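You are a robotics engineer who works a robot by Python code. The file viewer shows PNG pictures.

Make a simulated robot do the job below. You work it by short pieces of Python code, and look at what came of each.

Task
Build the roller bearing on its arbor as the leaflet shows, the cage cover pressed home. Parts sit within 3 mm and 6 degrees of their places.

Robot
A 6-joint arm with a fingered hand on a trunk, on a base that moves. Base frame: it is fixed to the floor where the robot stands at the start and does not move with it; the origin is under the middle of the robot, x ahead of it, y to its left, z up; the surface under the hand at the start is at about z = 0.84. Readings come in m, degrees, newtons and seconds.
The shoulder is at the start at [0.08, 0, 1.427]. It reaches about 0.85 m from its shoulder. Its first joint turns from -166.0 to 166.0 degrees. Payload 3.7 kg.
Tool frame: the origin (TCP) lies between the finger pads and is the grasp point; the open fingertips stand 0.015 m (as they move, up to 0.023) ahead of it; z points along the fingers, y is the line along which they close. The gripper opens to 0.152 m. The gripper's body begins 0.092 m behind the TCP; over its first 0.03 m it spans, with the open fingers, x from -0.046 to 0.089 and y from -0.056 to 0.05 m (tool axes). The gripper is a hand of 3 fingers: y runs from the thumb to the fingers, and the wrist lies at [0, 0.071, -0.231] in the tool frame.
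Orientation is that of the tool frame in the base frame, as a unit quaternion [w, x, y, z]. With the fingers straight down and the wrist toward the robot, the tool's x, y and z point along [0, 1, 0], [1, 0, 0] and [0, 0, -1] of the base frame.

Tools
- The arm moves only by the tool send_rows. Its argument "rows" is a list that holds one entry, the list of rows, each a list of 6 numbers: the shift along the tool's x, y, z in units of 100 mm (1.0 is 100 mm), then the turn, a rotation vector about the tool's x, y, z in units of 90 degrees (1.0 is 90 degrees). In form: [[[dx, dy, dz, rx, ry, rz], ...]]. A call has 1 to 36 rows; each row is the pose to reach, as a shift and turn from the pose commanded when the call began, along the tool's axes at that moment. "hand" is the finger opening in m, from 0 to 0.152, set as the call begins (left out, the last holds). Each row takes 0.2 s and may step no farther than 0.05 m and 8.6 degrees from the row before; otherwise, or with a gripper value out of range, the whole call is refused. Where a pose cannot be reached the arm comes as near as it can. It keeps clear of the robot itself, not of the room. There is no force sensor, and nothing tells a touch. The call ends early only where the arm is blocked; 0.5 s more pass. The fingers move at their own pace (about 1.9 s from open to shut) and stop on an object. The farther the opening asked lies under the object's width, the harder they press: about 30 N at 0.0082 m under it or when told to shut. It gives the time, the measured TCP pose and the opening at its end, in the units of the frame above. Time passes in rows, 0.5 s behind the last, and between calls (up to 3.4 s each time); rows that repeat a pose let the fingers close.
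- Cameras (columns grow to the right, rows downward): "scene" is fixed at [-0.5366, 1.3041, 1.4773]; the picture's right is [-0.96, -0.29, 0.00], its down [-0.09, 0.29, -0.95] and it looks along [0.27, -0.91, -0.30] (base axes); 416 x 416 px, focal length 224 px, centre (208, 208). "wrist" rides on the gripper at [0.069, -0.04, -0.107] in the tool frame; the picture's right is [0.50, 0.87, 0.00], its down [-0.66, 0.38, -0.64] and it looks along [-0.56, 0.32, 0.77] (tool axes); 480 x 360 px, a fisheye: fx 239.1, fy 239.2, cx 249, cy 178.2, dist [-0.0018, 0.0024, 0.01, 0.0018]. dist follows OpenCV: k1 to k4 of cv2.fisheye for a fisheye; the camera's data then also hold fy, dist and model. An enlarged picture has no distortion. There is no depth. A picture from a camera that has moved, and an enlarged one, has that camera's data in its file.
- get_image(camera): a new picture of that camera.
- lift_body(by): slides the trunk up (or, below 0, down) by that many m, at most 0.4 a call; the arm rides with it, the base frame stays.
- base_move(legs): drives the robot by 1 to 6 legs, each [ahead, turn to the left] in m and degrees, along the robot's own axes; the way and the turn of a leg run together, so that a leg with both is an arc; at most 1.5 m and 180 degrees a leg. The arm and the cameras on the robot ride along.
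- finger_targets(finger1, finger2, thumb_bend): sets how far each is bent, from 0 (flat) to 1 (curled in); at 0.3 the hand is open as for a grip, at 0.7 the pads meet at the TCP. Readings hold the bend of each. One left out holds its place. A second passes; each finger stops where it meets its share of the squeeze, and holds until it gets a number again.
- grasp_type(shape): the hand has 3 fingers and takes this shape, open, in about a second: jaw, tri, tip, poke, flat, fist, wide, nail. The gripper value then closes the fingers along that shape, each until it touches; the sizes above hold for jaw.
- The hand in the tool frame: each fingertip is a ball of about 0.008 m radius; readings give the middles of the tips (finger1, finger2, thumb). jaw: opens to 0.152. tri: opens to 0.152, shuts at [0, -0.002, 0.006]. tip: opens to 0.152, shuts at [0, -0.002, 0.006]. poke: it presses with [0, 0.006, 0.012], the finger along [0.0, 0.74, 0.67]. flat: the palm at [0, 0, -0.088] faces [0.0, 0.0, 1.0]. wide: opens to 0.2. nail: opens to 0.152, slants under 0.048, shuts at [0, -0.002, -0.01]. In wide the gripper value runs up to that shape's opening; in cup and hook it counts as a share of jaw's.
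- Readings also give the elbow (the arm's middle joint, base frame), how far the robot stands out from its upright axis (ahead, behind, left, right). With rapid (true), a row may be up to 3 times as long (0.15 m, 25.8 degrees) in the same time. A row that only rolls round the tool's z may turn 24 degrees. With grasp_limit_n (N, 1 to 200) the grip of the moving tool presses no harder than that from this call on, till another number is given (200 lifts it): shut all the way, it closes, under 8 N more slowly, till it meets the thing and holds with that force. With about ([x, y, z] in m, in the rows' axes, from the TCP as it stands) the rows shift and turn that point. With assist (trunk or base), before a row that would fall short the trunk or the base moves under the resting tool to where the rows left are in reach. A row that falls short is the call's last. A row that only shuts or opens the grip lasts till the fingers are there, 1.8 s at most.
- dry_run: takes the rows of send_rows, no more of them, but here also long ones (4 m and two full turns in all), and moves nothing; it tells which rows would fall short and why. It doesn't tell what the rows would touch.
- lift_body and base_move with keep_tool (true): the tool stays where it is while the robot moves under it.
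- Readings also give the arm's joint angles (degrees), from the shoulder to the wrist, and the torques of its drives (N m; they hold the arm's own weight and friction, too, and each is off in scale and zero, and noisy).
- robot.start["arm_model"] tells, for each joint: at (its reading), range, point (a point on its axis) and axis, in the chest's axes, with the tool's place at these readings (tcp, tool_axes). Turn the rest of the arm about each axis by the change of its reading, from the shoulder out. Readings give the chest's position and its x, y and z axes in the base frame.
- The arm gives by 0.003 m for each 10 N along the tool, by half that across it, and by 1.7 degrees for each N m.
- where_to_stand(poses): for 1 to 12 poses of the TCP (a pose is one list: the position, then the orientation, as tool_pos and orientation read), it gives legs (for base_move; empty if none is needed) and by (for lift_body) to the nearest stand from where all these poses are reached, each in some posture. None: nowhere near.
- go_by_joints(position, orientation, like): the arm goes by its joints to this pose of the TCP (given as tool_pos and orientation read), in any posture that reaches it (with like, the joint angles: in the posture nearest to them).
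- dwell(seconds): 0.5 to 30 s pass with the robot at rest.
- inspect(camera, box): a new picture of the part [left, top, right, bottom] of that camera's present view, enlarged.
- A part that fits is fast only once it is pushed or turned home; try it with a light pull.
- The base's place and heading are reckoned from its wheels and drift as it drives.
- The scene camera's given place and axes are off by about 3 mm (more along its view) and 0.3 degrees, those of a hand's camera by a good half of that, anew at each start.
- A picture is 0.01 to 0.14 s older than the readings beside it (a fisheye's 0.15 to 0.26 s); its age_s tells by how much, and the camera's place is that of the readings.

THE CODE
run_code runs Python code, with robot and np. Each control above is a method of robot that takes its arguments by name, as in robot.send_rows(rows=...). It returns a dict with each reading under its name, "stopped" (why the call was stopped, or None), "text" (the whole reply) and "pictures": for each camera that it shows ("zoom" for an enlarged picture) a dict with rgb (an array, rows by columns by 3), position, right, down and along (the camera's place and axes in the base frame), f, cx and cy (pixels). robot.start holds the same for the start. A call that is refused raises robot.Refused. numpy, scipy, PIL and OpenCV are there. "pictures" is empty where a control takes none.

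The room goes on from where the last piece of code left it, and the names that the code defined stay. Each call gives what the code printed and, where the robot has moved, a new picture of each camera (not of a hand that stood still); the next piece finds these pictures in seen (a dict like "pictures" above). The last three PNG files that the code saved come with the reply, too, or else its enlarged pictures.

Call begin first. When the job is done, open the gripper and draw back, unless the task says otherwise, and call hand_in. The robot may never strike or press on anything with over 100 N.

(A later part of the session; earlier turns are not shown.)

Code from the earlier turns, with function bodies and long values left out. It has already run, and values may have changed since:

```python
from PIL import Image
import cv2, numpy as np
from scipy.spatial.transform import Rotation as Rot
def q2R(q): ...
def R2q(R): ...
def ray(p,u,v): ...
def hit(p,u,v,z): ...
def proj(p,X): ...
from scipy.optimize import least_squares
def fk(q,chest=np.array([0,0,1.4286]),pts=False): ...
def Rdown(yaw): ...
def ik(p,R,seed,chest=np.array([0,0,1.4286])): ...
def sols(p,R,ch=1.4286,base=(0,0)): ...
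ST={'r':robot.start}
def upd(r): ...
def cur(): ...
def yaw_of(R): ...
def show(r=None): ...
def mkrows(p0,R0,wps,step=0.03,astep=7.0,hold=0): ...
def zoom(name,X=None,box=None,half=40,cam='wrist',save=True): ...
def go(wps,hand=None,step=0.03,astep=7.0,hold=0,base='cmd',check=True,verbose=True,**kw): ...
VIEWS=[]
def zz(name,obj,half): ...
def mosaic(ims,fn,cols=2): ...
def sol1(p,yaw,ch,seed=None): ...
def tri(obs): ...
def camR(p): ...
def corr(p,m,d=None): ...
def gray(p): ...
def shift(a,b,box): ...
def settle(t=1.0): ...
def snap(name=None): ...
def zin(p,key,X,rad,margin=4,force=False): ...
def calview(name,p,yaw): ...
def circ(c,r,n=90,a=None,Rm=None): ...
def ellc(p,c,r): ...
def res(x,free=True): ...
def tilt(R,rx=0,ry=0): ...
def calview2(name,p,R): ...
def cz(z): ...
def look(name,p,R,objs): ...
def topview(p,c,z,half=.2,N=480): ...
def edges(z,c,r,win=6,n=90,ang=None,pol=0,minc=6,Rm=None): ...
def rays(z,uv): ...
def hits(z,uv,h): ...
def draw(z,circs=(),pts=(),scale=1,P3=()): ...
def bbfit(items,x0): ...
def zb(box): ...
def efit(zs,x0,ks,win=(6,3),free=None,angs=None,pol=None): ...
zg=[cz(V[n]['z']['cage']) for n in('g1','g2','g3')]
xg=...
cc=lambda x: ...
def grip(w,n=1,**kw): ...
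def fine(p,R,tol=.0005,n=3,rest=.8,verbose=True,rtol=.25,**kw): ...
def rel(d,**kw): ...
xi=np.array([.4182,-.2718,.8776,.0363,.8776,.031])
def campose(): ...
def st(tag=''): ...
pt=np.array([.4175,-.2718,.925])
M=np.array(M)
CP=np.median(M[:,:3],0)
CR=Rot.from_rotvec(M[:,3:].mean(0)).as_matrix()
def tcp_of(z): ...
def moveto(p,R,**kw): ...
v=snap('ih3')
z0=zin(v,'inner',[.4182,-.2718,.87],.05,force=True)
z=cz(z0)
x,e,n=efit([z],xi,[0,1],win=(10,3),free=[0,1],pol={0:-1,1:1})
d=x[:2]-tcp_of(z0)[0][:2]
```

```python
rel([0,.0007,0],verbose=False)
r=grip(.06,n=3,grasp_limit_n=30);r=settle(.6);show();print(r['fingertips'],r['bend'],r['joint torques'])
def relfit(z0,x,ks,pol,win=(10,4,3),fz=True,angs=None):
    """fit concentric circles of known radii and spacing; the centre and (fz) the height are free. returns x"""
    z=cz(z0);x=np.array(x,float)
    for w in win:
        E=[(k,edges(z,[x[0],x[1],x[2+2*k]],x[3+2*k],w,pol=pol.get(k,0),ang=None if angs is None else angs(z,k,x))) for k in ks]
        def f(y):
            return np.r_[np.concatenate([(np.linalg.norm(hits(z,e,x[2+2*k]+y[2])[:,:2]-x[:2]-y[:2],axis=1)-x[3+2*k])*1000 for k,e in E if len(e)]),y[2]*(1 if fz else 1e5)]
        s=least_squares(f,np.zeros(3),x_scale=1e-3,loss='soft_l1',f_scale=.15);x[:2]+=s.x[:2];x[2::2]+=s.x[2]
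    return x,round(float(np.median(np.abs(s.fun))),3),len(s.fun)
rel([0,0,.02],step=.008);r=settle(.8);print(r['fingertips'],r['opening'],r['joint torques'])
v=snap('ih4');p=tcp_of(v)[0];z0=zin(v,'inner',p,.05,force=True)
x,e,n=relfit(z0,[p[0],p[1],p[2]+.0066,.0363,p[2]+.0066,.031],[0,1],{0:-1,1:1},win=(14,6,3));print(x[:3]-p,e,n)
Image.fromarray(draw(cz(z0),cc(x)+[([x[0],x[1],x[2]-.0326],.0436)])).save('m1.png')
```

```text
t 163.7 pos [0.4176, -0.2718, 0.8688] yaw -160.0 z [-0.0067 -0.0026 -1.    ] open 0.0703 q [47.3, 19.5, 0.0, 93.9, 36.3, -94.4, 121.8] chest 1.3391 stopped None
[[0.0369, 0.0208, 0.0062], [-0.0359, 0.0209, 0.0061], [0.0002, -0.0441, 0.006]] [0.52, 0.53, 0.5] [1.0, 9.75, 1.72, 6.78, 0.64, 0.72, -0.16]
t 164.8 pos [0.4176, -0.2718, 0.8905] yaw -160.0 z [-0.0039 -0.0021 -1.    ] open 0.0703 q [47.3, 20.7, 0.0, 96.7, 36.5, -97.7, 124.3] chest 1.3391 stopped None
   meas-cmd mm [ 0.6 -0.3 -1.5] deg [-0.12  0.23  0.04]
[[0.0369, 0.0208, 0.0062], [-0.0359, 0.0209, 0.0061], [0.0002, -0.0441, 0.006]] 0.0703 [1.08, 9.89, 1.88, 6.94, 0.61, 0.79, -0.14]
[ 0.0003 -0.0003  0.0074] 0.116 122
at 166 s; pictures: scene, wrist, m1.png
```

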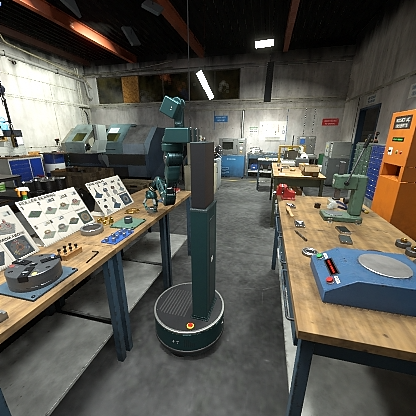

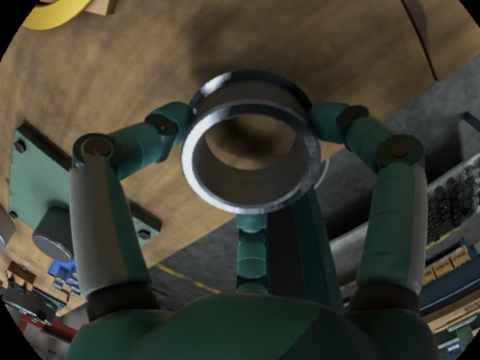

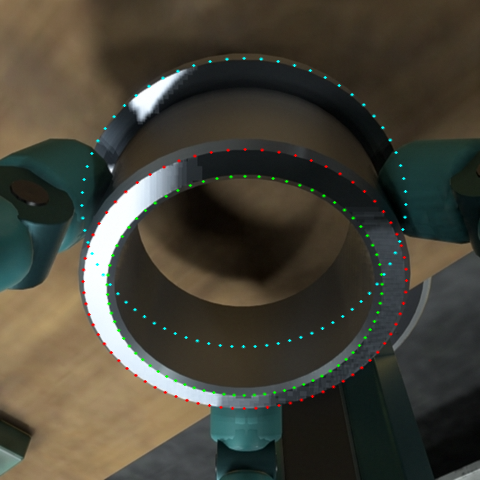

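```python
ARB=np.array([.4775,-.0208,.897])
go([([.4176,-.2718,.96],Rdown(200)),([ARB[0],ARB[1],.96],Rdown(200)),([ARB[0]-.0005,ARB[1],.937],Rdown(200))],step=.025);settle(1)
v=snap('ia');p=tcp_of(v)[0];z0=zin(v,'inner',p-[0,0,.01],.055,force=True)
x,e,n=relfit(z0,[p[0],p[1],p[2]+.0074,.0363,p[2]+.0074,.031],[0,1],{0:-1,1:1},win=(10,4,3));print(p,x[:3]-p,e,n)
Image.fromarray(draw(cz(z0),cc(x)+[([x[0],x[1],x[2]-.0326],.0436),(ARB,.0262)])).save('m1.png')
```

```text
t 169.1 pos [0.4779, -0.0203, 0.9354] yaw -160.0 z [ 0. -0. -1.] open 0.0704 q [7.5, 14.0, 0.0, 118.2, 17.3, -95.2, 159.9] chest 1.3391 stopped None
   meas-cmd mm [ 0.9  0.5 -1.6] deg [ 0.   -0.   -0.05]
[ 0.4785 -0.0185  0.936 ] [ 0.0003 -0.0001  0.007 ] 0.108 144
at 170 s; pictures: scene, wrist, m1.png
```

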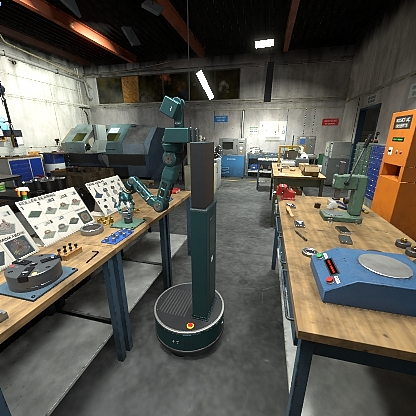

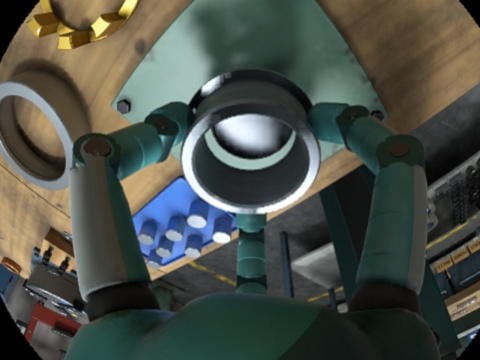

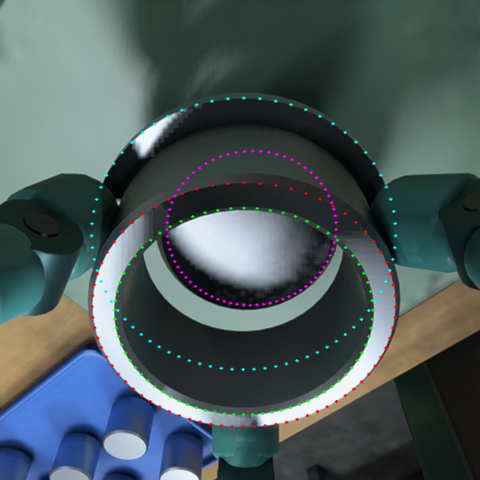

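```python
def far(z,k,x,half=75,n=50):
    d=np.array(x[:2])-np.array(z['position'][:2]);a=np.degrees(np.arctan2(d[1],d[0]));return np.linspace(a-half,a+half,n)
# arbor body radius and chamfer from calibration views (silhouette on the sides)
zz_=cz(z0)
zf=dict(robot.inspect(camera='wrist',box=[195,95,305,205])['pictures']['zoom']);zf2=cz(zf)
xa2,e,n=relfit(zf,[ARB[0],ARB[1],ARB[2]-.0028,.029],[0],{0:1},win=(14,6,3),fz=False,angs=lambda z,k,x:far(z,k,x,80));print(xa2,e,n)
print('arbor - ring',(xa2[:2]-x[:2])*1000)
Image.fromarray(draw(zf2,cc(xa2)+[([xa2[0],xa2[1],ARB[2]],.0262),([x[0],x[1],x[2]-.0357],.0297)])).save('m1.png')
```

```text
[ 0.4775 -0.0192  0.8942  0.029 ] 0.058 51
arbor - ring [-1.3207 -0.539 ]
at 170 s; pictures: m1.png
```

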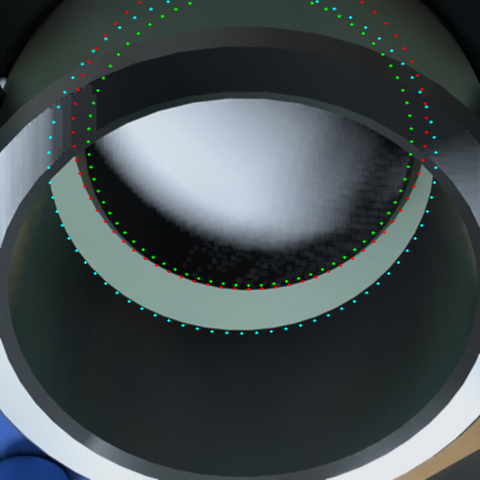

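```python
rel([-.0013,-.0005,-.004],step=.004,verbose=False);settle(.5)
rel([0,0,-.018],step=.003);r=settle(.8);print(r['joint torques'],r['fingertips'])
v=snap('ia');p=tcp_of(v)[0];z0=zin(v,'inner',p-[0,0,.01],.055,force=True)
x,e,n=relfit(z0,[p[0],p[1],p[2]+.0074,.0363,p[2]+.0074,.031],[0,1],{0:-1,1:1},win=(10,4,3));print(p,x[:3]-p,e,n)
Image.fromarray(draw(cz(z0),cc(x)+[([x[0],x[1],x[2]-.0326],.0436),([x[0],x[1],ARB[2]],.0262)])).save('m1.png')
```

```text
t 173.2 pos [0.4777, -0.0196, 0.9143] yaw -160.0 z [ 0. -0. -1.] open 0.0704 q [7.7, 11.9, 0.0, 115.8, 17.4, -91.0, 158.4] chest 1.3391 stopped None
   meas-cmd mm [ 2.   1.7 -0.7] deg [ 0.   -0.   -0.05]
[1.38, 8.5, 1.72, 7.27, 0.04, 1.48, -0.23] [[0.0369, 0.0208, 0.0062], [-0.0361, 0.0206, 0.0061], [0.0002, -0.0441, 0.006]]
[ 0.4779 -0.0213  0.9151] [0.0001 0.0001 0.007 ] 0.105 155
at 174 s; pictures: scene, wrist, m1.png
```

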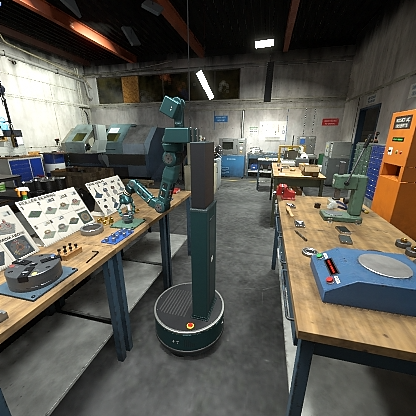

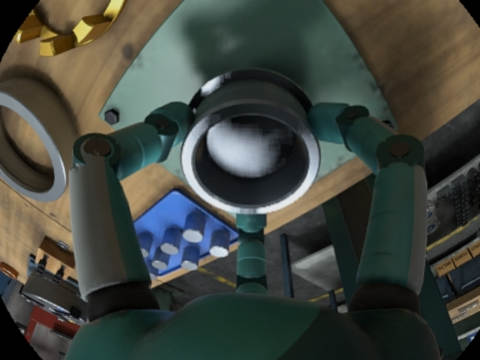

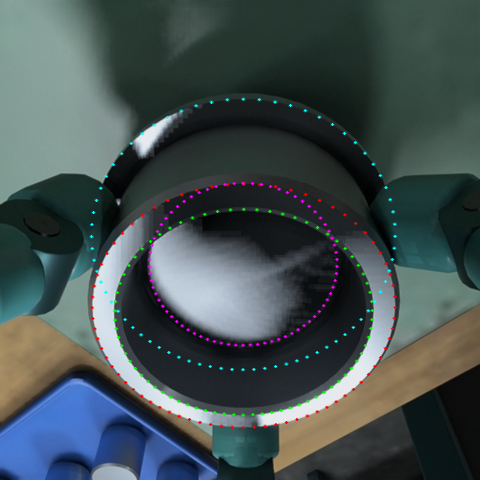

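```python
def fkz():
    r=ST['r'];return fk(np.array(r['joint angles']),np.array([0,0,1.339]))[0]
def probe(dz,step=.003):
    rel([0,0,dz],step=step,verbose=False,check=False);r=settle(.6)
    print('cmd z %.4f'%ST['cmd'][0][2],'meas-cmd',np.round((cur()[0]-ST['cmd'][0])*1000,1),'fk-cmd',np.round((fkz()-ST['cmd'][0])*1000,1),'tq',r['joint torques'],'open',r['opening'],r['stopped'])
probe(-.012);probe(-.012);probe(-.003);probe(-.002);probe(-.002);probe(-.002)
v=snap('ia');p=tcp_of(v)[0];z0=zin(v,'inner',p-[0,0,.01],.055,force=True)
x,e,n=relfit(z0,[p[0],p[1],p[2]+.0074,.0363,p[2]+.0074,.031],[0,1],{0:-1,1:1},win=(10,4,3));print(p,x[:3]-p,e,n)
Image.fromarray(draw(cz(z0),cc(x)+[([x[0],x[1],x[2]-.0326],.0436),([x[0],x[1],ARB[2]],.0262)])).save('m1.png')
```

```text
cmd z 0.9030 meas-cmd [ 2.4  0.5 -1.7] fk-cmd [ 0.8  0.7 -0.8] tq [1.37, 8.19, 1.87, 7.31, 0.2, 1.55, -0.22] open 0.0704 None
cmd z 0.8910 meas-cmd [ 1.3 -0.2 -1.7] fk-cmd [ 1.5  0.8 -0.9] tq [1.45, 8.4, 2.17, 7.53, 0.09, 1.5, -0.26] open 0.0704 None
cmd z 0.8880 meas-cmd [ 1.7  0.2 -1.2] fk-cmd [ 0.6  0.9 -1.9] tq [1.02, 8.14, 1.76, 7.48, 0.19, 1.57, -0.19] open 0.0704 None
cmd z 0.8860 meas-cmd [ 1.2  0.6 -1. ] fk-cmd [ 0.9  0.7 -1.8] tq [1.13, 8.47, 1.73, 7.57, 0.16, 1.56, -0.23] open 0.0704 None
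cmd z 0.8840 meas-cmd [1.  0.2 0.7] fk-cmd [ 0.9  0.7 -0.6] tq [1.59, 8.04, 1.63, 7.46, -0.29, 1.67, -0.33] open 0.0704 None
cmd z 0.8820 meas-cmd [1.  0.2 2.5] fk-cmd [1.5 0.5 1.1] tq [1.96, 7.22, 2.07, 6.04, -0.41, 1.52, -0.39] open 0.0704 None
[ 0.476  -0.0229  0.8838] [0.0004 0.0001 0.0073] 0.116 144
at 183 s; pictures: scene, wrist, m1.png
```

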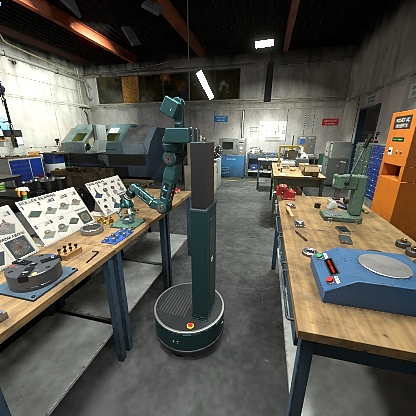

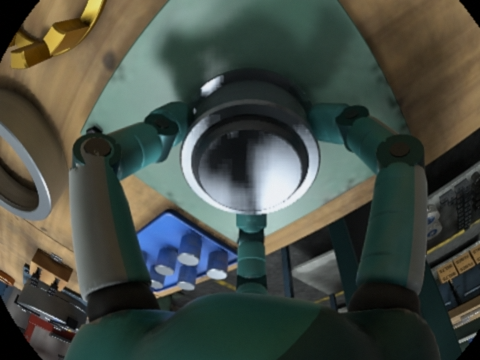

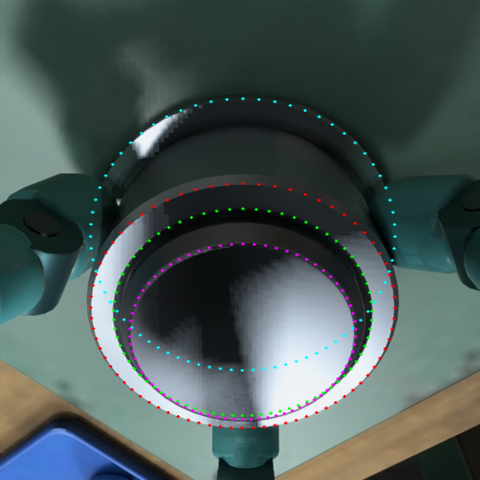

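```python
rel([0,0,.002],verbose=False)
grip(.105,n=2);settle(.5)
rel([0,0,.06],step=.02);settle(1)
v=snap('as1');z0=zin(v,'ring',ARB-[0,0,.015],.052,force=True)
x,e,n=relfit(z0,[ARB[0],ARB[1],.8913,.0363,.8913,.031,.897,.0262],[0,2],{0:0,2:0},win=(8,4,3));print(x,e,n)
Image.fromarray(draw(cz(z0),cc(x)+[([x[0],x[1],x[2]-.0326],.0436)])).save('m1.png')
ims=[]
for h in(.868,.872):
    for z in zg: ims.append(topview(z,xg[:2],h,half=.06))
mosaic(ims,'m2.png',3)
```

```text
t 187.2 pos [0.4756, -0.022, 0.9427] yaw -159.9 z [ 0.0028  0.0005 -1.    ] open 0.1024 q [8.0, 14.4, 0.0, 119.4, 17.6, -96.7, 160.0] chest 1.3401 stopped None
   meas-cmd mm [-0.1 -0.7 -1.3] deg [ 0.03 -0.16  0.11]
[ 0.4765 -0.0211  0.8905  0.0363  0.8905  0.031   0.8962  0.0262] 0.096 148
at 188 s; pictures: scene, wrist, m1.png, m2.png
```

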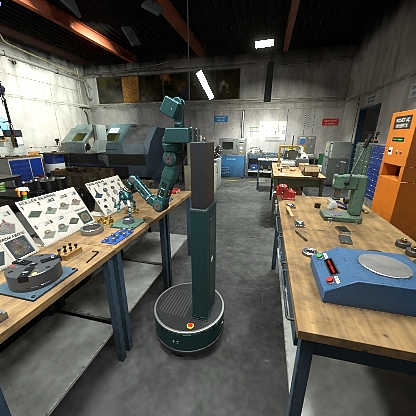

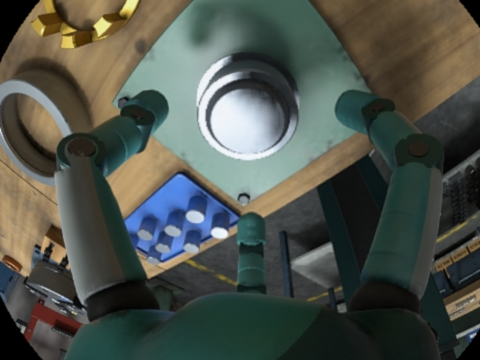

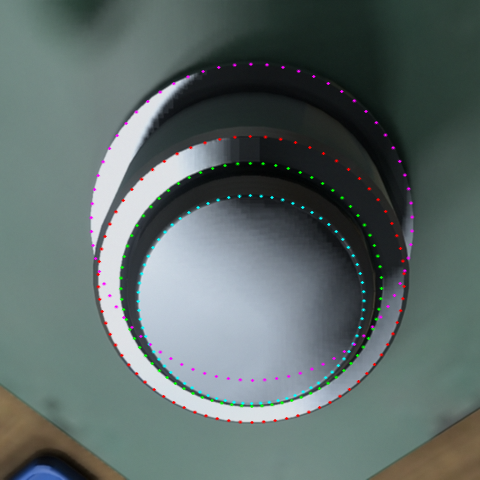

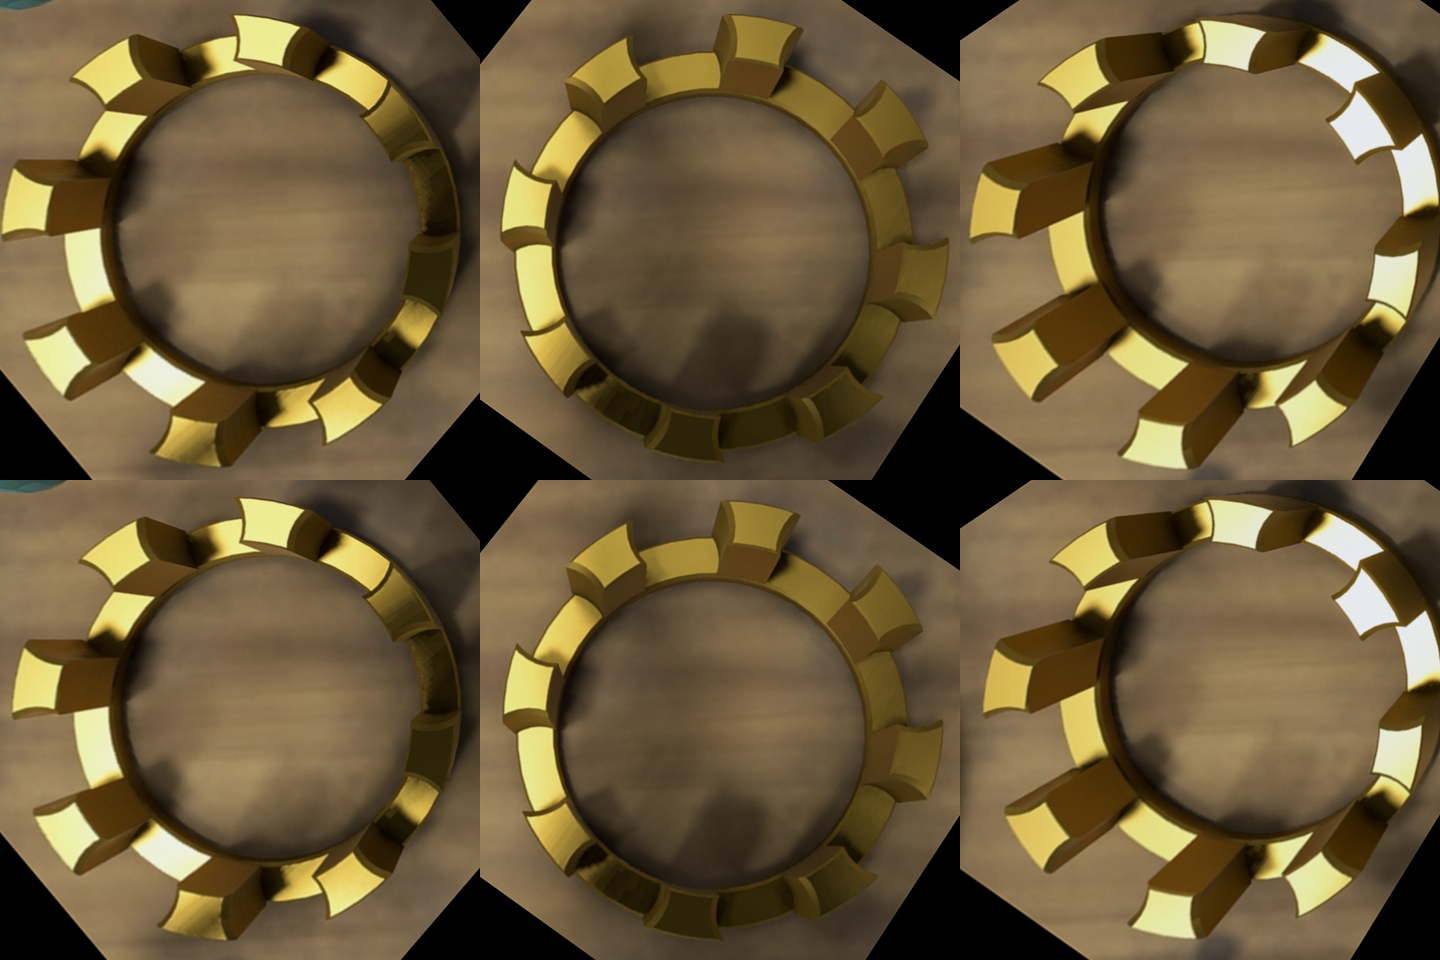

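```python
grip(.14)
CG=np.array([.6616,.005])
go([([.55,-.01,.96],Rdown(207)),([CG[0]-.001,CG[1],.91],Rdown(213.6))],step=.025);settle(1)
v=snap('gh');p=tcp_of(v)[0];z0=zin(v,'cage',[CG[0],CG[1],.858],.068,force=True);z=cz(z0)
def polar(z,c,h,r0=.03,r1=.07,N=720):
    a=np.radians(np.arange(N)*360/N);rr=np.linspace(r1,r0,int((r1-r0)*4000))
    Rr,Aa=np.meshgrid(rr,a,indexing='ij')
    P=np.c_[c[0]+(Rr*np.cos(Aa)).ravel(),c[1]+(Rr*np.sin(Aa)).ravel(),np.full(Rr.size,h)]
    uv=proj(z,P).astype(np.float32).reshape(*Rr.shape,2)
    return cv2.remap(np.ascontiguousarray(z['rgb']),uv[...,0]-.5,uv[...,1]-.5,cv2.INTER_CUBIC)
def postpts(c,h,a0,ro=.0552,ri=.0438,wo=10.1,wi=9.5):
    P=[]
    for k in range(8):
        for rr,w in((ro,wo),(ri,wi)):
            for s_ in(-1,1):
                a=np.radians(a0+45*k+s_*w);P.append([c[0]+rr*np.cos(a),c[1]+rr*np.sin(a),h])
    return np.array(P)
print(p)
Image.fromarray(draw(z,[([*CG,.8455],.055),([*CG,.8455],.0449)],P3=postpts(CG,.872,33.6),scale=2)).save('m1.png')
```

```text
t 191.6 pos [0.6614, 0.0048, 0.9093] yaw -146.5 z [-0.0008  0.0027 -1.    ] open 0.1396 q [3.8, 43.5, 0.0, 59.4, 24.4, -70.9, 141.4] chest 1.3399 stopped None
   meas-cmd mm [ 0.8 -0.2 -0.7] deg [ 0.16  0.05 -0.06]
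[0.6614 0.0043 0.9101]
at 193 s; pictures: scene, wrist, m1.png
```

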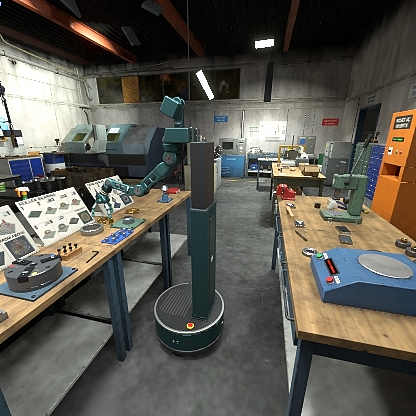

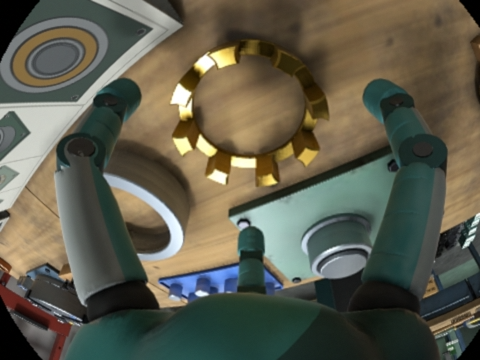

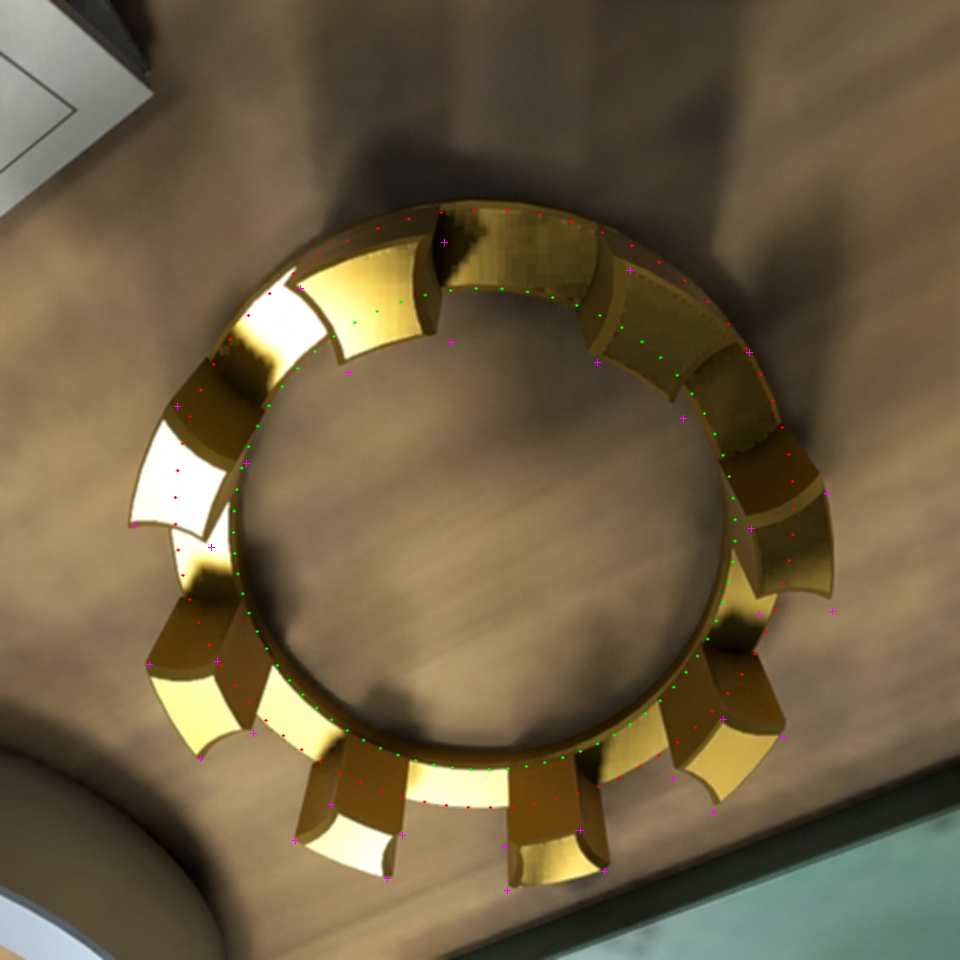

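```python
pk=np.array([(297,286),(432,234),(341,364),(436,333),(617,262),(738,340),(594,355),(673,402),(820,474),(831,598),(748,516),(758,598),(785,725),(718,804),(673,768),(609,866),(510,886),(508,840),(582,828),(388,877),(295,838),(332,800),(402,832),(200,758),(147,662),(218,657),(251,729),(128,526),(172,403),(206,541),(240,458)])/2
U=proj(z,postpts(CG,.872,33.6));idx=[np.linalg.norm(U-q,axis=1).argmin() for q in pk]
f=lambda y:(proj(z,postpts(y[:2],y[2],y[3],*y[4:]))[idx]-pk).ravel()
s=least_squares(f,[*CG,.872,33.6,.0552,.0438,10.1,9.5],x_scale=[1e-3]*3+[1,1e-3,1e-3,1,1]);print(s.x,s.fun.std())
xb,e,n=relfit(z0,[*CG,.8455,.055,.8455,.0449],[1],{1:0},win=(4,3),fz=False,angs=lambda z,k,x:far(z,k,x,60));print(xb,e,n)
print((s.x[:2]-p[:2])*1000)
d=s.x[:2]-p[:2]
rel([d[0],d[1],-.045],step=.012);settle(.8)
v=snap('gh2');p=tcp_of(v)[0];print(p)
```

```text
[ 0.7652 -0.048   1.0897 34.639  -0.0283 -0.0226 10.155   9.0147] 1.1075401963887865
[0.6632 0.0061 0.8455 0.055  0.8455 0.0449] 0.293 51
[103.7642 -52.2554]
Traceback (most recent call last):
  File "code42", line 9, in <module>
    rel([d[0],d[1],-.045],step=.012);settle(.8)
    ~~~^^^^^^^^^^^^^^^^^^^^^^^^^^^^^
  File "code32", line 15, in rel
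    return go((ST['cmd'][0]+np.array(d,float),ST['cmd'][1]),**kw)
  File "code10", line 12, in go
    raise RuntimeError(t)
RuntimeError: would fall short: row 5, 6, 7, 8, 9, 10, 11 (row 5: the arm is stretched; short by 0.006 m and 0.0 degrees; no clear posture reaches the last pose from here; it does with the base 0.1 m ahead and 0.0 to the left and the trunk moved by -0.15; with assist the robot looks for a place from which the rows are in reach)
fingertips at the last pose, as now bent (base frame): [[0.77, -0.125, 0.858], [0.695, -0.012, 0.858], [0.83, -0.004, 0.858]]
at 193 s; pictures: scene, wrist
```

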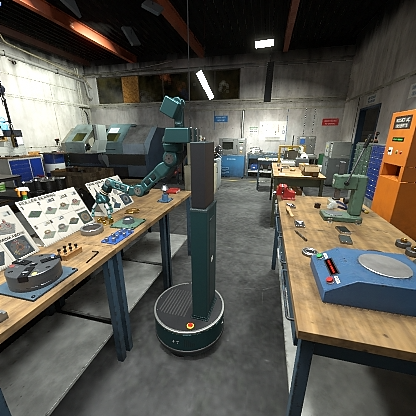

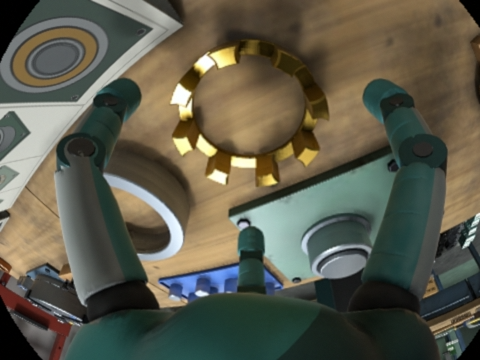

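```python
def guard(d,lim=.005):
    d=np.array(d,float);assert np.linalg.norm(d)<lim,('correction too large',d);return d
f=lambda y:(proj(z,postpts(y[:2],y[2],y[3],.055,*y[4:]))[idx]-pk).ravel()
s=least_squares(f,[*CG,.872,33.6,.0438,10.1,9.5],x_scale=[1e-3]*3+[1,1e-3,1,1]);print(s.x,s.fun.std())
print((s.x[:2]-p[:2])*1000, p)
```

```text
[ 0.6628  0.005   0.8717 34.639   0.0438 10.155   9.0147] 1.107540196454643
[1.4184 0.6712] [0.6614 0.0043 0.9101]
at 193 s; pictures: none, as the robot has not moved
```

```python
print('leaflet corner',hit(cz(v),183,25,.8405))
CG=s.x[:2].copy();d=guard(CG-p[:2])
grip(.13)
go((ST['cmd'][0]+[d[0],d[1],-.04],Rdown(214.6)),step=.012);settle(.6)
probe(-.008);probe(-.003);probe(-.002)
v=snap('gh2');p=tcp_of(v)[0];z0=zin(v,'cage',[CG[0],CG[1],.858],.075,force=True);z=cz(z0);print(p)
Image.fromarray(draw(z,[([*CG,.8455],.055),([*CG,.8455],.0449)],P3=postpts(CG,.8717,34.6,.055,.0438,10.15,9.0),scale=2)).save('m1.png')
```

```text
leaflet corner [0.744  0.0162 0.8405]
t 194.6 pos [0.6628, 0.006, 0.8691] yaw -145.5 z [-0.0018  0.0009 -1.    ] open 0.1281 q [3.7, 44.1, 0.0, 49.3, 26.6, -62.6, 136.1] chest 1.3399 stopped None
   meas-cmd mm [ 0.8  0.3 -0.9] deg [ 0.05  0.1  -0.14]
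cmd z 0.8620 meas-cmd [ 2.   1.4 -0.4] fk-cmd [ 1.4  0.9 -1.4] tq [1.06, 11.95, 1.76, 6.14, 0.19, 0.6, -0.17] open 0.1281 None
cmd z 0.8590 meas-cmd [ 1.9 -0.4  0.3] fk-cmd [ 1.3  0.7 -0.7] tq [0.98, 11.86, 1.7, 5.85, 0.21, 0.58, -0.14] open 0.1281 None
cmd z 0.8570 meas-cmd [ 1.5 -1.  -2. ] fk-cmd [ 1.2  0.7 -1.5] tq [0.88, 11.82, 1.93, 5.83, 0.21, 0.57, -0.2] open 0.1281 None
[0.6629 0.0067 0.8562]
at 199 s; pictures: scene, wrist, m1.png
```

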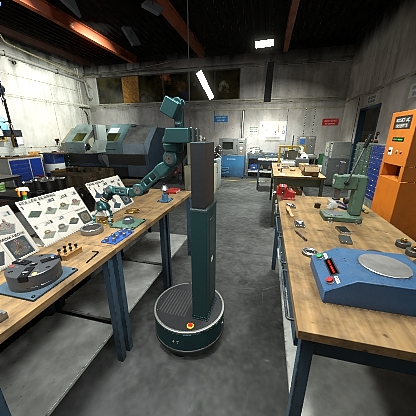

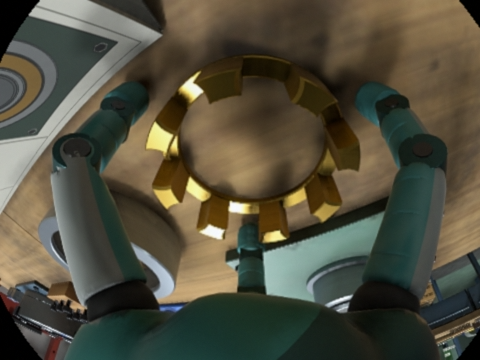

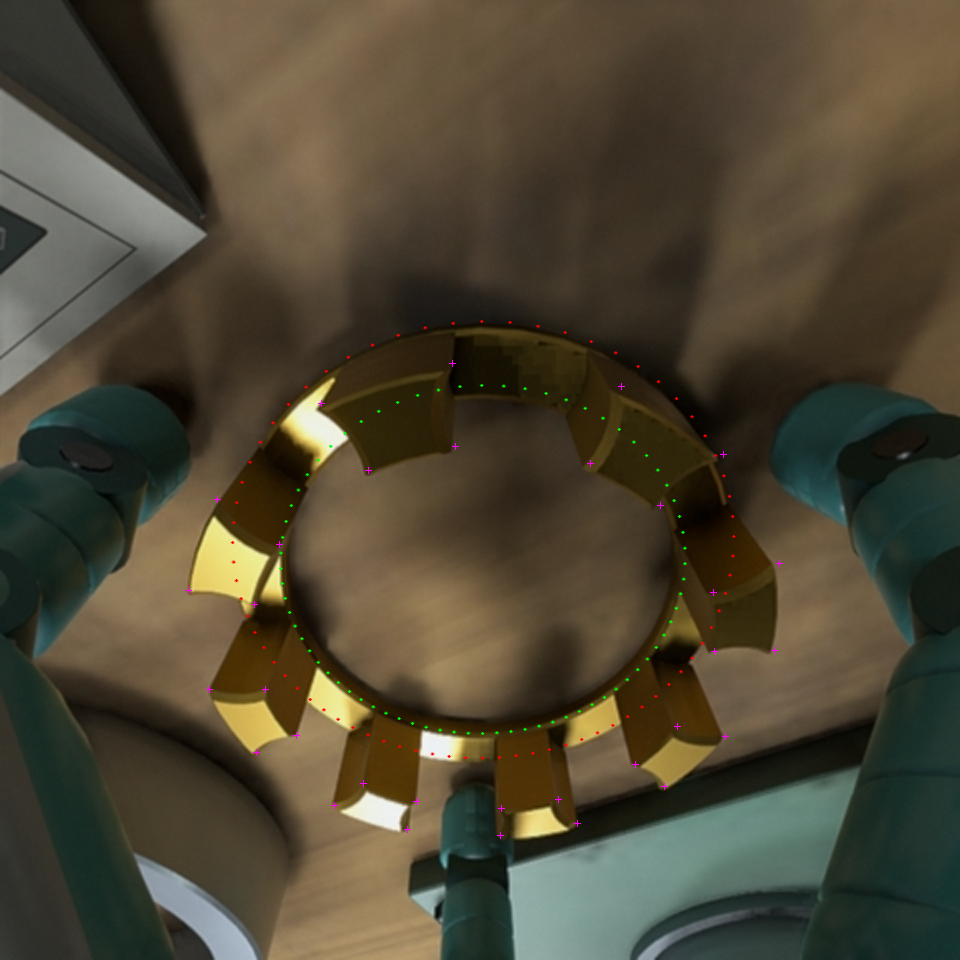

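```python
r=grip(.098,n=3,grasp_limit_n=15);r=settle(.6);show();print(r['fingertips'],np.linalg.norm(np.array(r['fingertips'])[:,:2],axis=1),r['bend'],r['joint torques'])
rel([0,0,.012],step=.004);r=settle(.8);print(r['fingertips'],r['opening'],r['joint torques'])
v=snap('gh3');p=tcp_of(v)[0];z0=zin(v,'cage',p+[0,0,.002],.075,force=True);z=cz(z0);print(p)
Image.fromarray(draw(z,[(p+[0,0,-.0105],.055),(p+[0,0,-.0105],.0449)],P3=postpts(p[:2],p[2]+.0157,34.6,.055,.0438,10.15,9.0),scale=2)).save('m1.png')
Image.fromarray(zoom('s',p,half=20,cam='scene')['rgb']).save('m2.png')
```

```text
t 201.6 pos [0.6654, 0.0068, 0.8593] yaw -145.5 z [ 0.0008 -0.0027 -1.    ] open 0.0976 q [3.6, 44.9, 0.0, 45.6, 27.2, -59.9, 134.6] chest 1.3399 stopped None
[[0.0478, 0.0279, 0.0062], [-0.0493, 0.028, 0.0065], [-0.0002, -0.0605, 0.0066]] [0.0553 0.0567 0.0605] [0.45, 0.45, 0.43] [1.83, 8.77, 1.75, 4.58, -0.16, -0.03, -0.17]
t 202.6 pos [0.6631, 0.0054, 0.8671] yaw -145.5 z [ 0.0018 -0.0009 -1.    ] open 0.0967 q [3.7, 43.8, 0.0, 49.8, 26.6, -62.8, 136.1] chest 1.3399 stopped None
   meas-cmd mm [ 1.1 -0.3 -1.9] deg [-0.05 -0.1  -0.14]
[[0.0465, 0.0273, 0.0057], [-0.0465, 0.0267, 0.0064], [-0.0001, -0.0578, 0.0061]] 0.0955 [1.24, 12.11, 1.74, 5.55, 0.07, 0.38, -0.15]
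[0.6618 0.0065 0.8676]
at 203 s; pictures: scene, wrist, m1.png, m2.png
```

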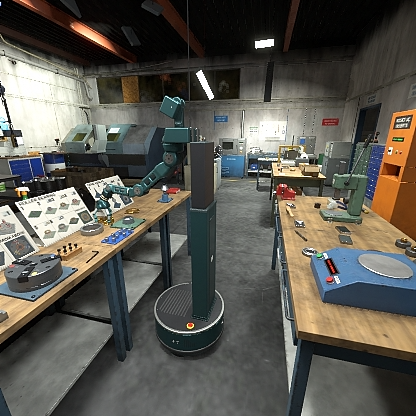

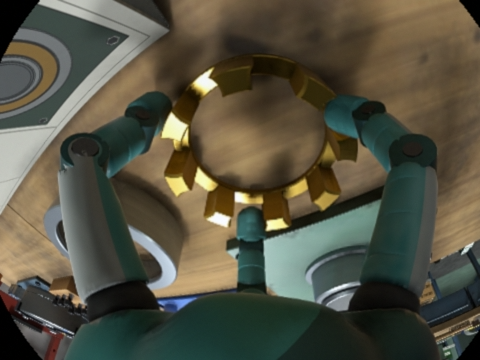

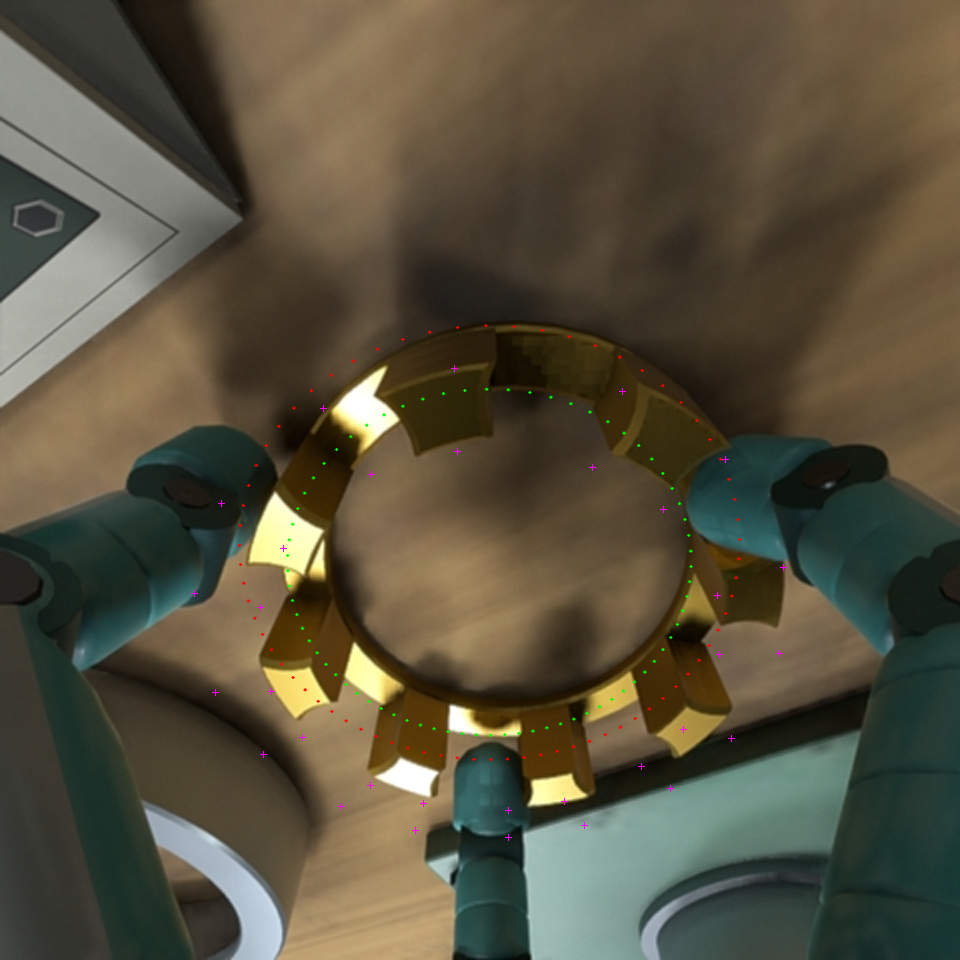

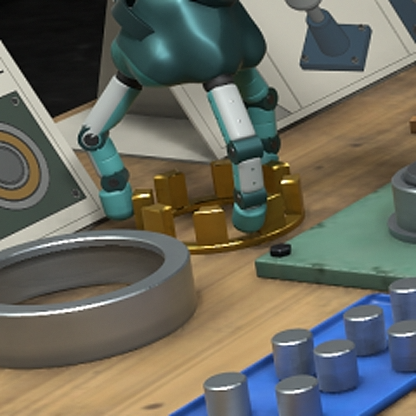

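```python
grip(.135,n=2);settle(.5)
rel([0,0,.04],step=.015);settle(1)
v=snap('gh4');p=tcp_of(v)[0];z0=zin(v,'cage',[CG[0],CG[1],.858],.07,force=True);z=cz(z0);print(p)
Image.fromarray(draw(z,[([*CG,.8455],.055),([*CG,.8455],.0449)],P3=postpts(CG,.8717,34.6,.055,.0438,10.15,9.0),scale=2)).save('m1.png')
```

```text
t 206.3 pos [0.664, 0.0058, 0.9088] yaw -145.5 z [ 0.0018 -0.0009 -1.    ] open 0.1338 q [3.7, 44.0, 0.0, 57.9, 25.0, -70.3, 140.2] chest 1.3399 stopped None
   meas-cmd mm [ 2.   0.1 -0.2] deg [-0.05 -0.1  -0.14]
[0.663  0.0066 0.909 ]
at 207 s; pictures: scene, wrist, m1.png
```

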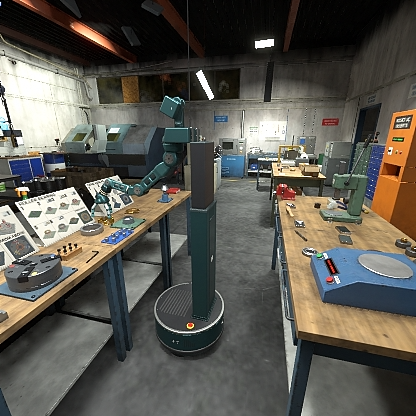

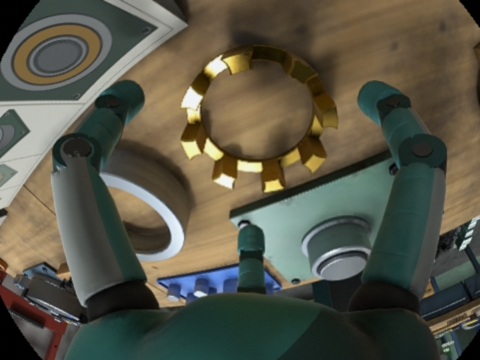

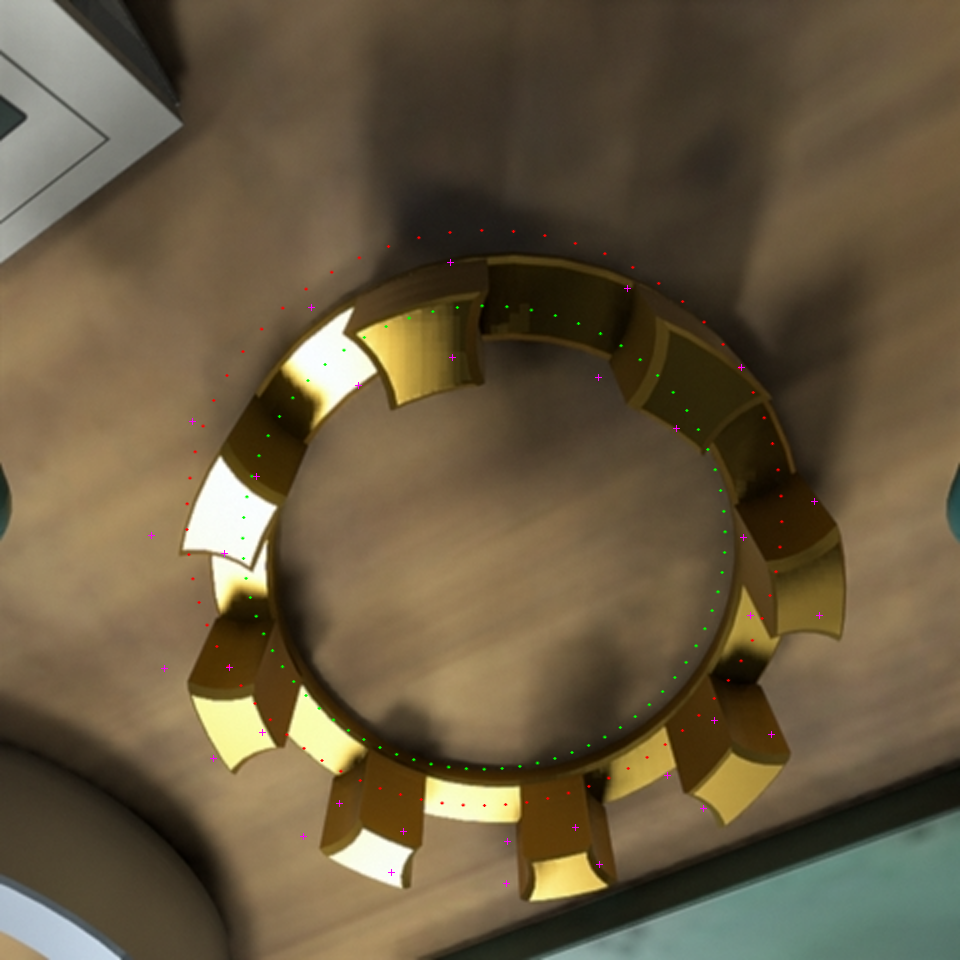

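```python
def cagefit(z,pk,c0,h0,a0,scale=2,freeh=True):
    pk=np.array(pk,float)/scale;y=np.array([c0[0],c0[1],h0,a0])
    PP=lambda y:postpts(y[:2],y[2],y[3],.055,.0438,10.15,9.0)
    for it in range(4):
        U=proj(z,PP(y));idx=[np.linalg.norm(U-q,axis=1).argmin() for q in pk]
        s=least_squares(lambda y:np.r_[(proj(z,PP(y))[idx]-pk).ravel(),(y[2]-h0)*(1 if freeh else 1e5)],y,x_scale=[1e-3]*3+[1],loss='soft_l1');y=s.x
    return y,s.fun.std()
pk=[(353,334),(485,285),(660,315),(768,398),(836,525),(840,640),(790,754),(724,826),(614,884),(526,901),(409,888),(320,850),(234,772),(189,688),(180,555),(226,443),(394,408),(484,384),(630,403),(704,452),(775,637),(251,571),(283,747),(418,845),(680,790)]
y,e=cagefit(z,pk,CG+[-.005,-.003],.8717,34.6);print(y,e,(y[:3]-p)*1000)
r=upd(robot.finger_targets(finger1=.42,finger2=.42,thumb_bend=.30));r=settle(.5);print(r['fingertips'],np.linalg.norm(np.array(r['fingertips'])[:,:2],axis=1),r['bend'],r['opening'],r['shape'])
```

```text
[ 0.6584  0.0027  0.8728 33.9715] 1.1959553807864476 [ -4.5471  -3.9297 -36.2007]
[[0.054, 0.0309, 0.0058], [-0.0526, 0.0307, 0.0062], [0.0, -0.0838, 0.0058]] [0.0622 0.0609 0.0838] [0.42, 0.42, 0.32] 0.112 fingers
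at 209 s; pictures: scene, wrist
```

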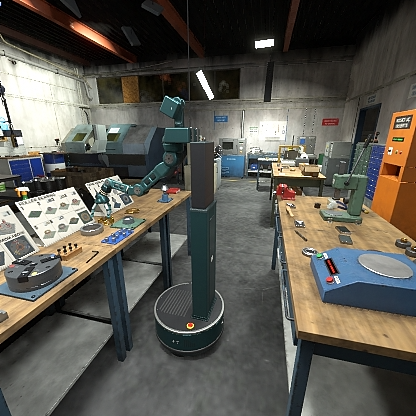

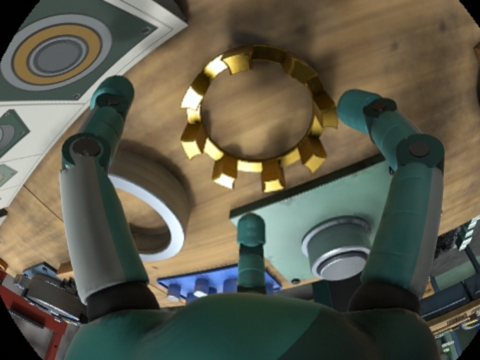

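```python
r=upd(robot.finger_targets(finger1=.405,finger2=.405,thumb_bend=.30))
CG=y[:2].copy();th=np.radians(34.0);dl=.013*np.array([np.cos(th),np.sin(th)])
d=guard(CG-dl-p[:2],.025)
go((ST['cmd'][0]+[d[0],d[1],-.01],Rdown(214.0)),step=.01,verbose=False);settle(.5)
rel([0,0,-.0345],step=.01);r=settle(.8);print(r['fingertips'],r['shape'])
v=snap('gh5');p=tcp_of(v)[0];z0=zin(v,'cage',[CG[0],CG[1],.858],.075,force=True);z=cz(z0);print(p,CG-dl)
Image.fromarray(draw(z,[([*CG,.8455],.055),([*CG,.8455],.0449)],P3=postpts(CG,.8722,34.0,.055,.0438,10.15,9.0),scale=2)).save('m1.png')
```

```text
t 212.5 pos [0.6473, -0.0049, 0.8617] yaw -146.1 z [ 0.0018 -0.0009 -1.    ] open 0.1166 q [5.0, 40.0, 0.0, 55.8, 26.5, -65.1, 136.4] chest 1.3399 stopped None
   meas-cmd mm [ 0.6  0.6 -2.8] deg [-0.05 -0.1  -0.05]
[[0.0557, 0.0326, 0.0056], [-0.0558, 0.0319, 0.0058], [-0.0008, -0.0869, 0.006]] fingers
[ 0.6468 -0.006   0.8619] [ 0.6477 -0.0046]
at 213 s; pictures: scene, wrist, m1.png
```

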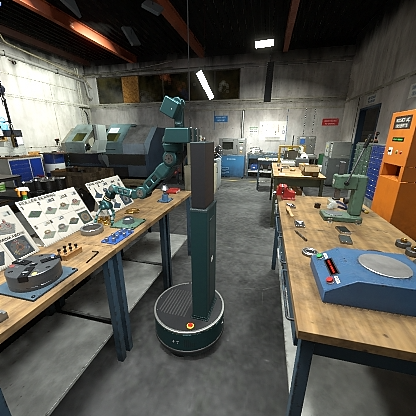

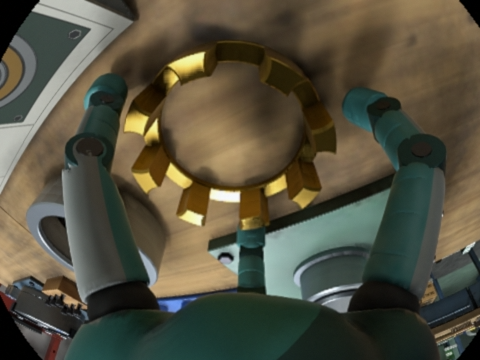

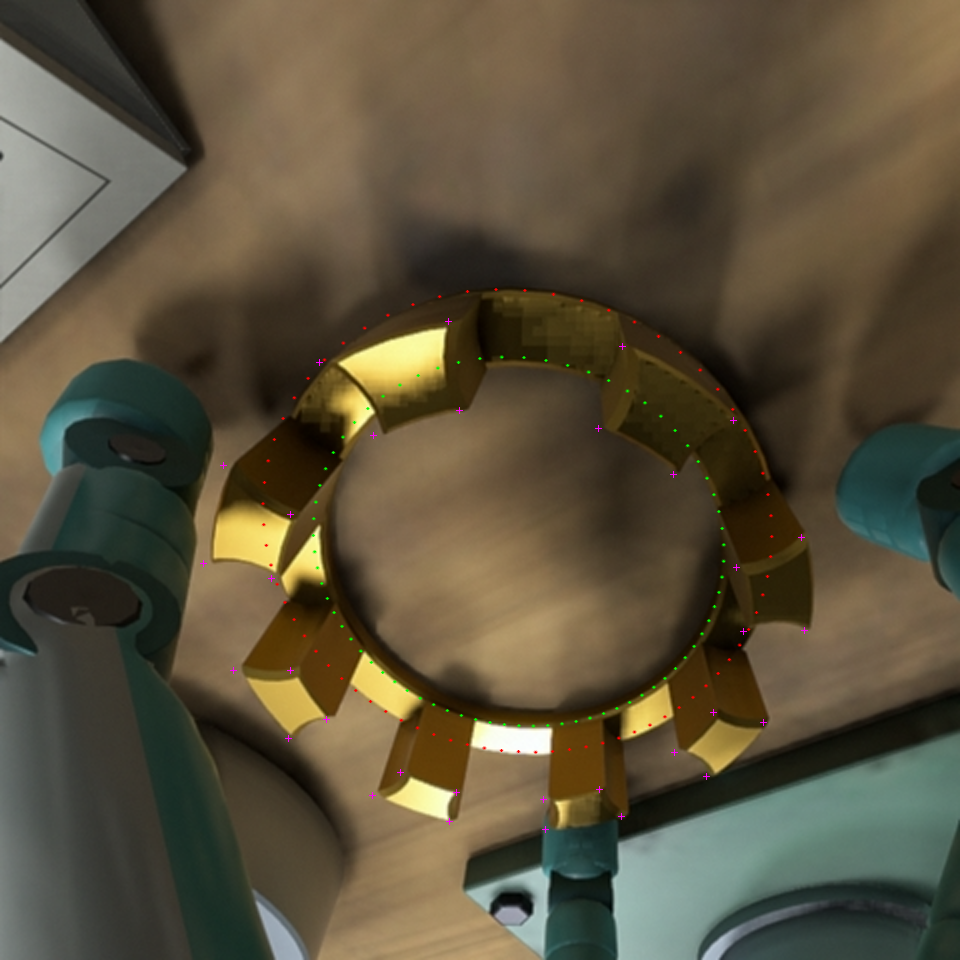

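```python
def tips(r=None):
    r=r or ST['r'];T=np.array(r['fingertips']);print('tips r',np.round(np.linalg.norm(T[:,:2],axis=1)*1000,1),'z',np.round(T[:,2]*1000,1),'bend',r['bend'],'open',r['opening'],'tq',r['joint torques'])
rel([0,-.0005,0],verbose=False,grasp_limit_n=25)
r=upd(robot.finger_targets(finger1=.445,finger2=.445,thumb_bend=.35));settle(.5);tips()
r=upd(robot.finger_targets(finger1=.485,finger2=.485,thumb_bend=.395));settle(.8);tips()
rel([0,0,.012],step=.004);r=settle(.8);tips()
v=snap('gh3');p=tcp_of(v)[0];z0=zin(v,'cage',p+[*dl,-.005],.07,force=True);z=cz(z0);print(p)
c=p[:2]+dl
Image.fromarray(draw(z,[([*c,p[2]-.0165],.055),([*c,p[2]-.0165],.0449)],P3=postpts(c,p[2]+.010,34.0,.055,.0438,10.15,9.0),scale=2)).save('m1.png')
Image.fromarray(zoom('s',p,half=20,cam='scene')['rgb']).save('m2.png')
```

```text
tips r [58.  57.1 77.5] z [6.3 4.5 5.5] bend [0.44, 0.44, 0.36] open 0.103 tq [0.97, 11.66, 1.63, 6.46, 0.19, 0.9, -0.25]
tips r [54.4 58.2 72.2] z [6.4 5.8 7. ] bend [0.46, 0.44, 0.42] open 0.0951 tq [1.03, 9.88, 1.63, 5.25, 0.04, 0.07, -0.12]
t 218.5 pos [0.6468, -0.0066, 0.8753] yaw -146.2 z [ 0. -0. -1.] open 0.0949 q [5.1, 39.9, 0.0, 59.0, 25.9, -67.9, 137.8] chest 1.339 stopped None
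   meas-cmd mm [ 0.1 -0.6 -1.2] deg [-0.    0.   -0.21]
tips r [55.5 58.2 72.2] z [6.7 5.8 7. ] bend [0.45, 0.44, 0.43] open 0.0949 tq [0.72, 13.88, 1.78, 7.82, 0.44, 0.98, -0.18]
[ 0.6473 -0.0072  0.875 ]
at 219 s; pictures: scene, wrist, m1.png, m2.png
```

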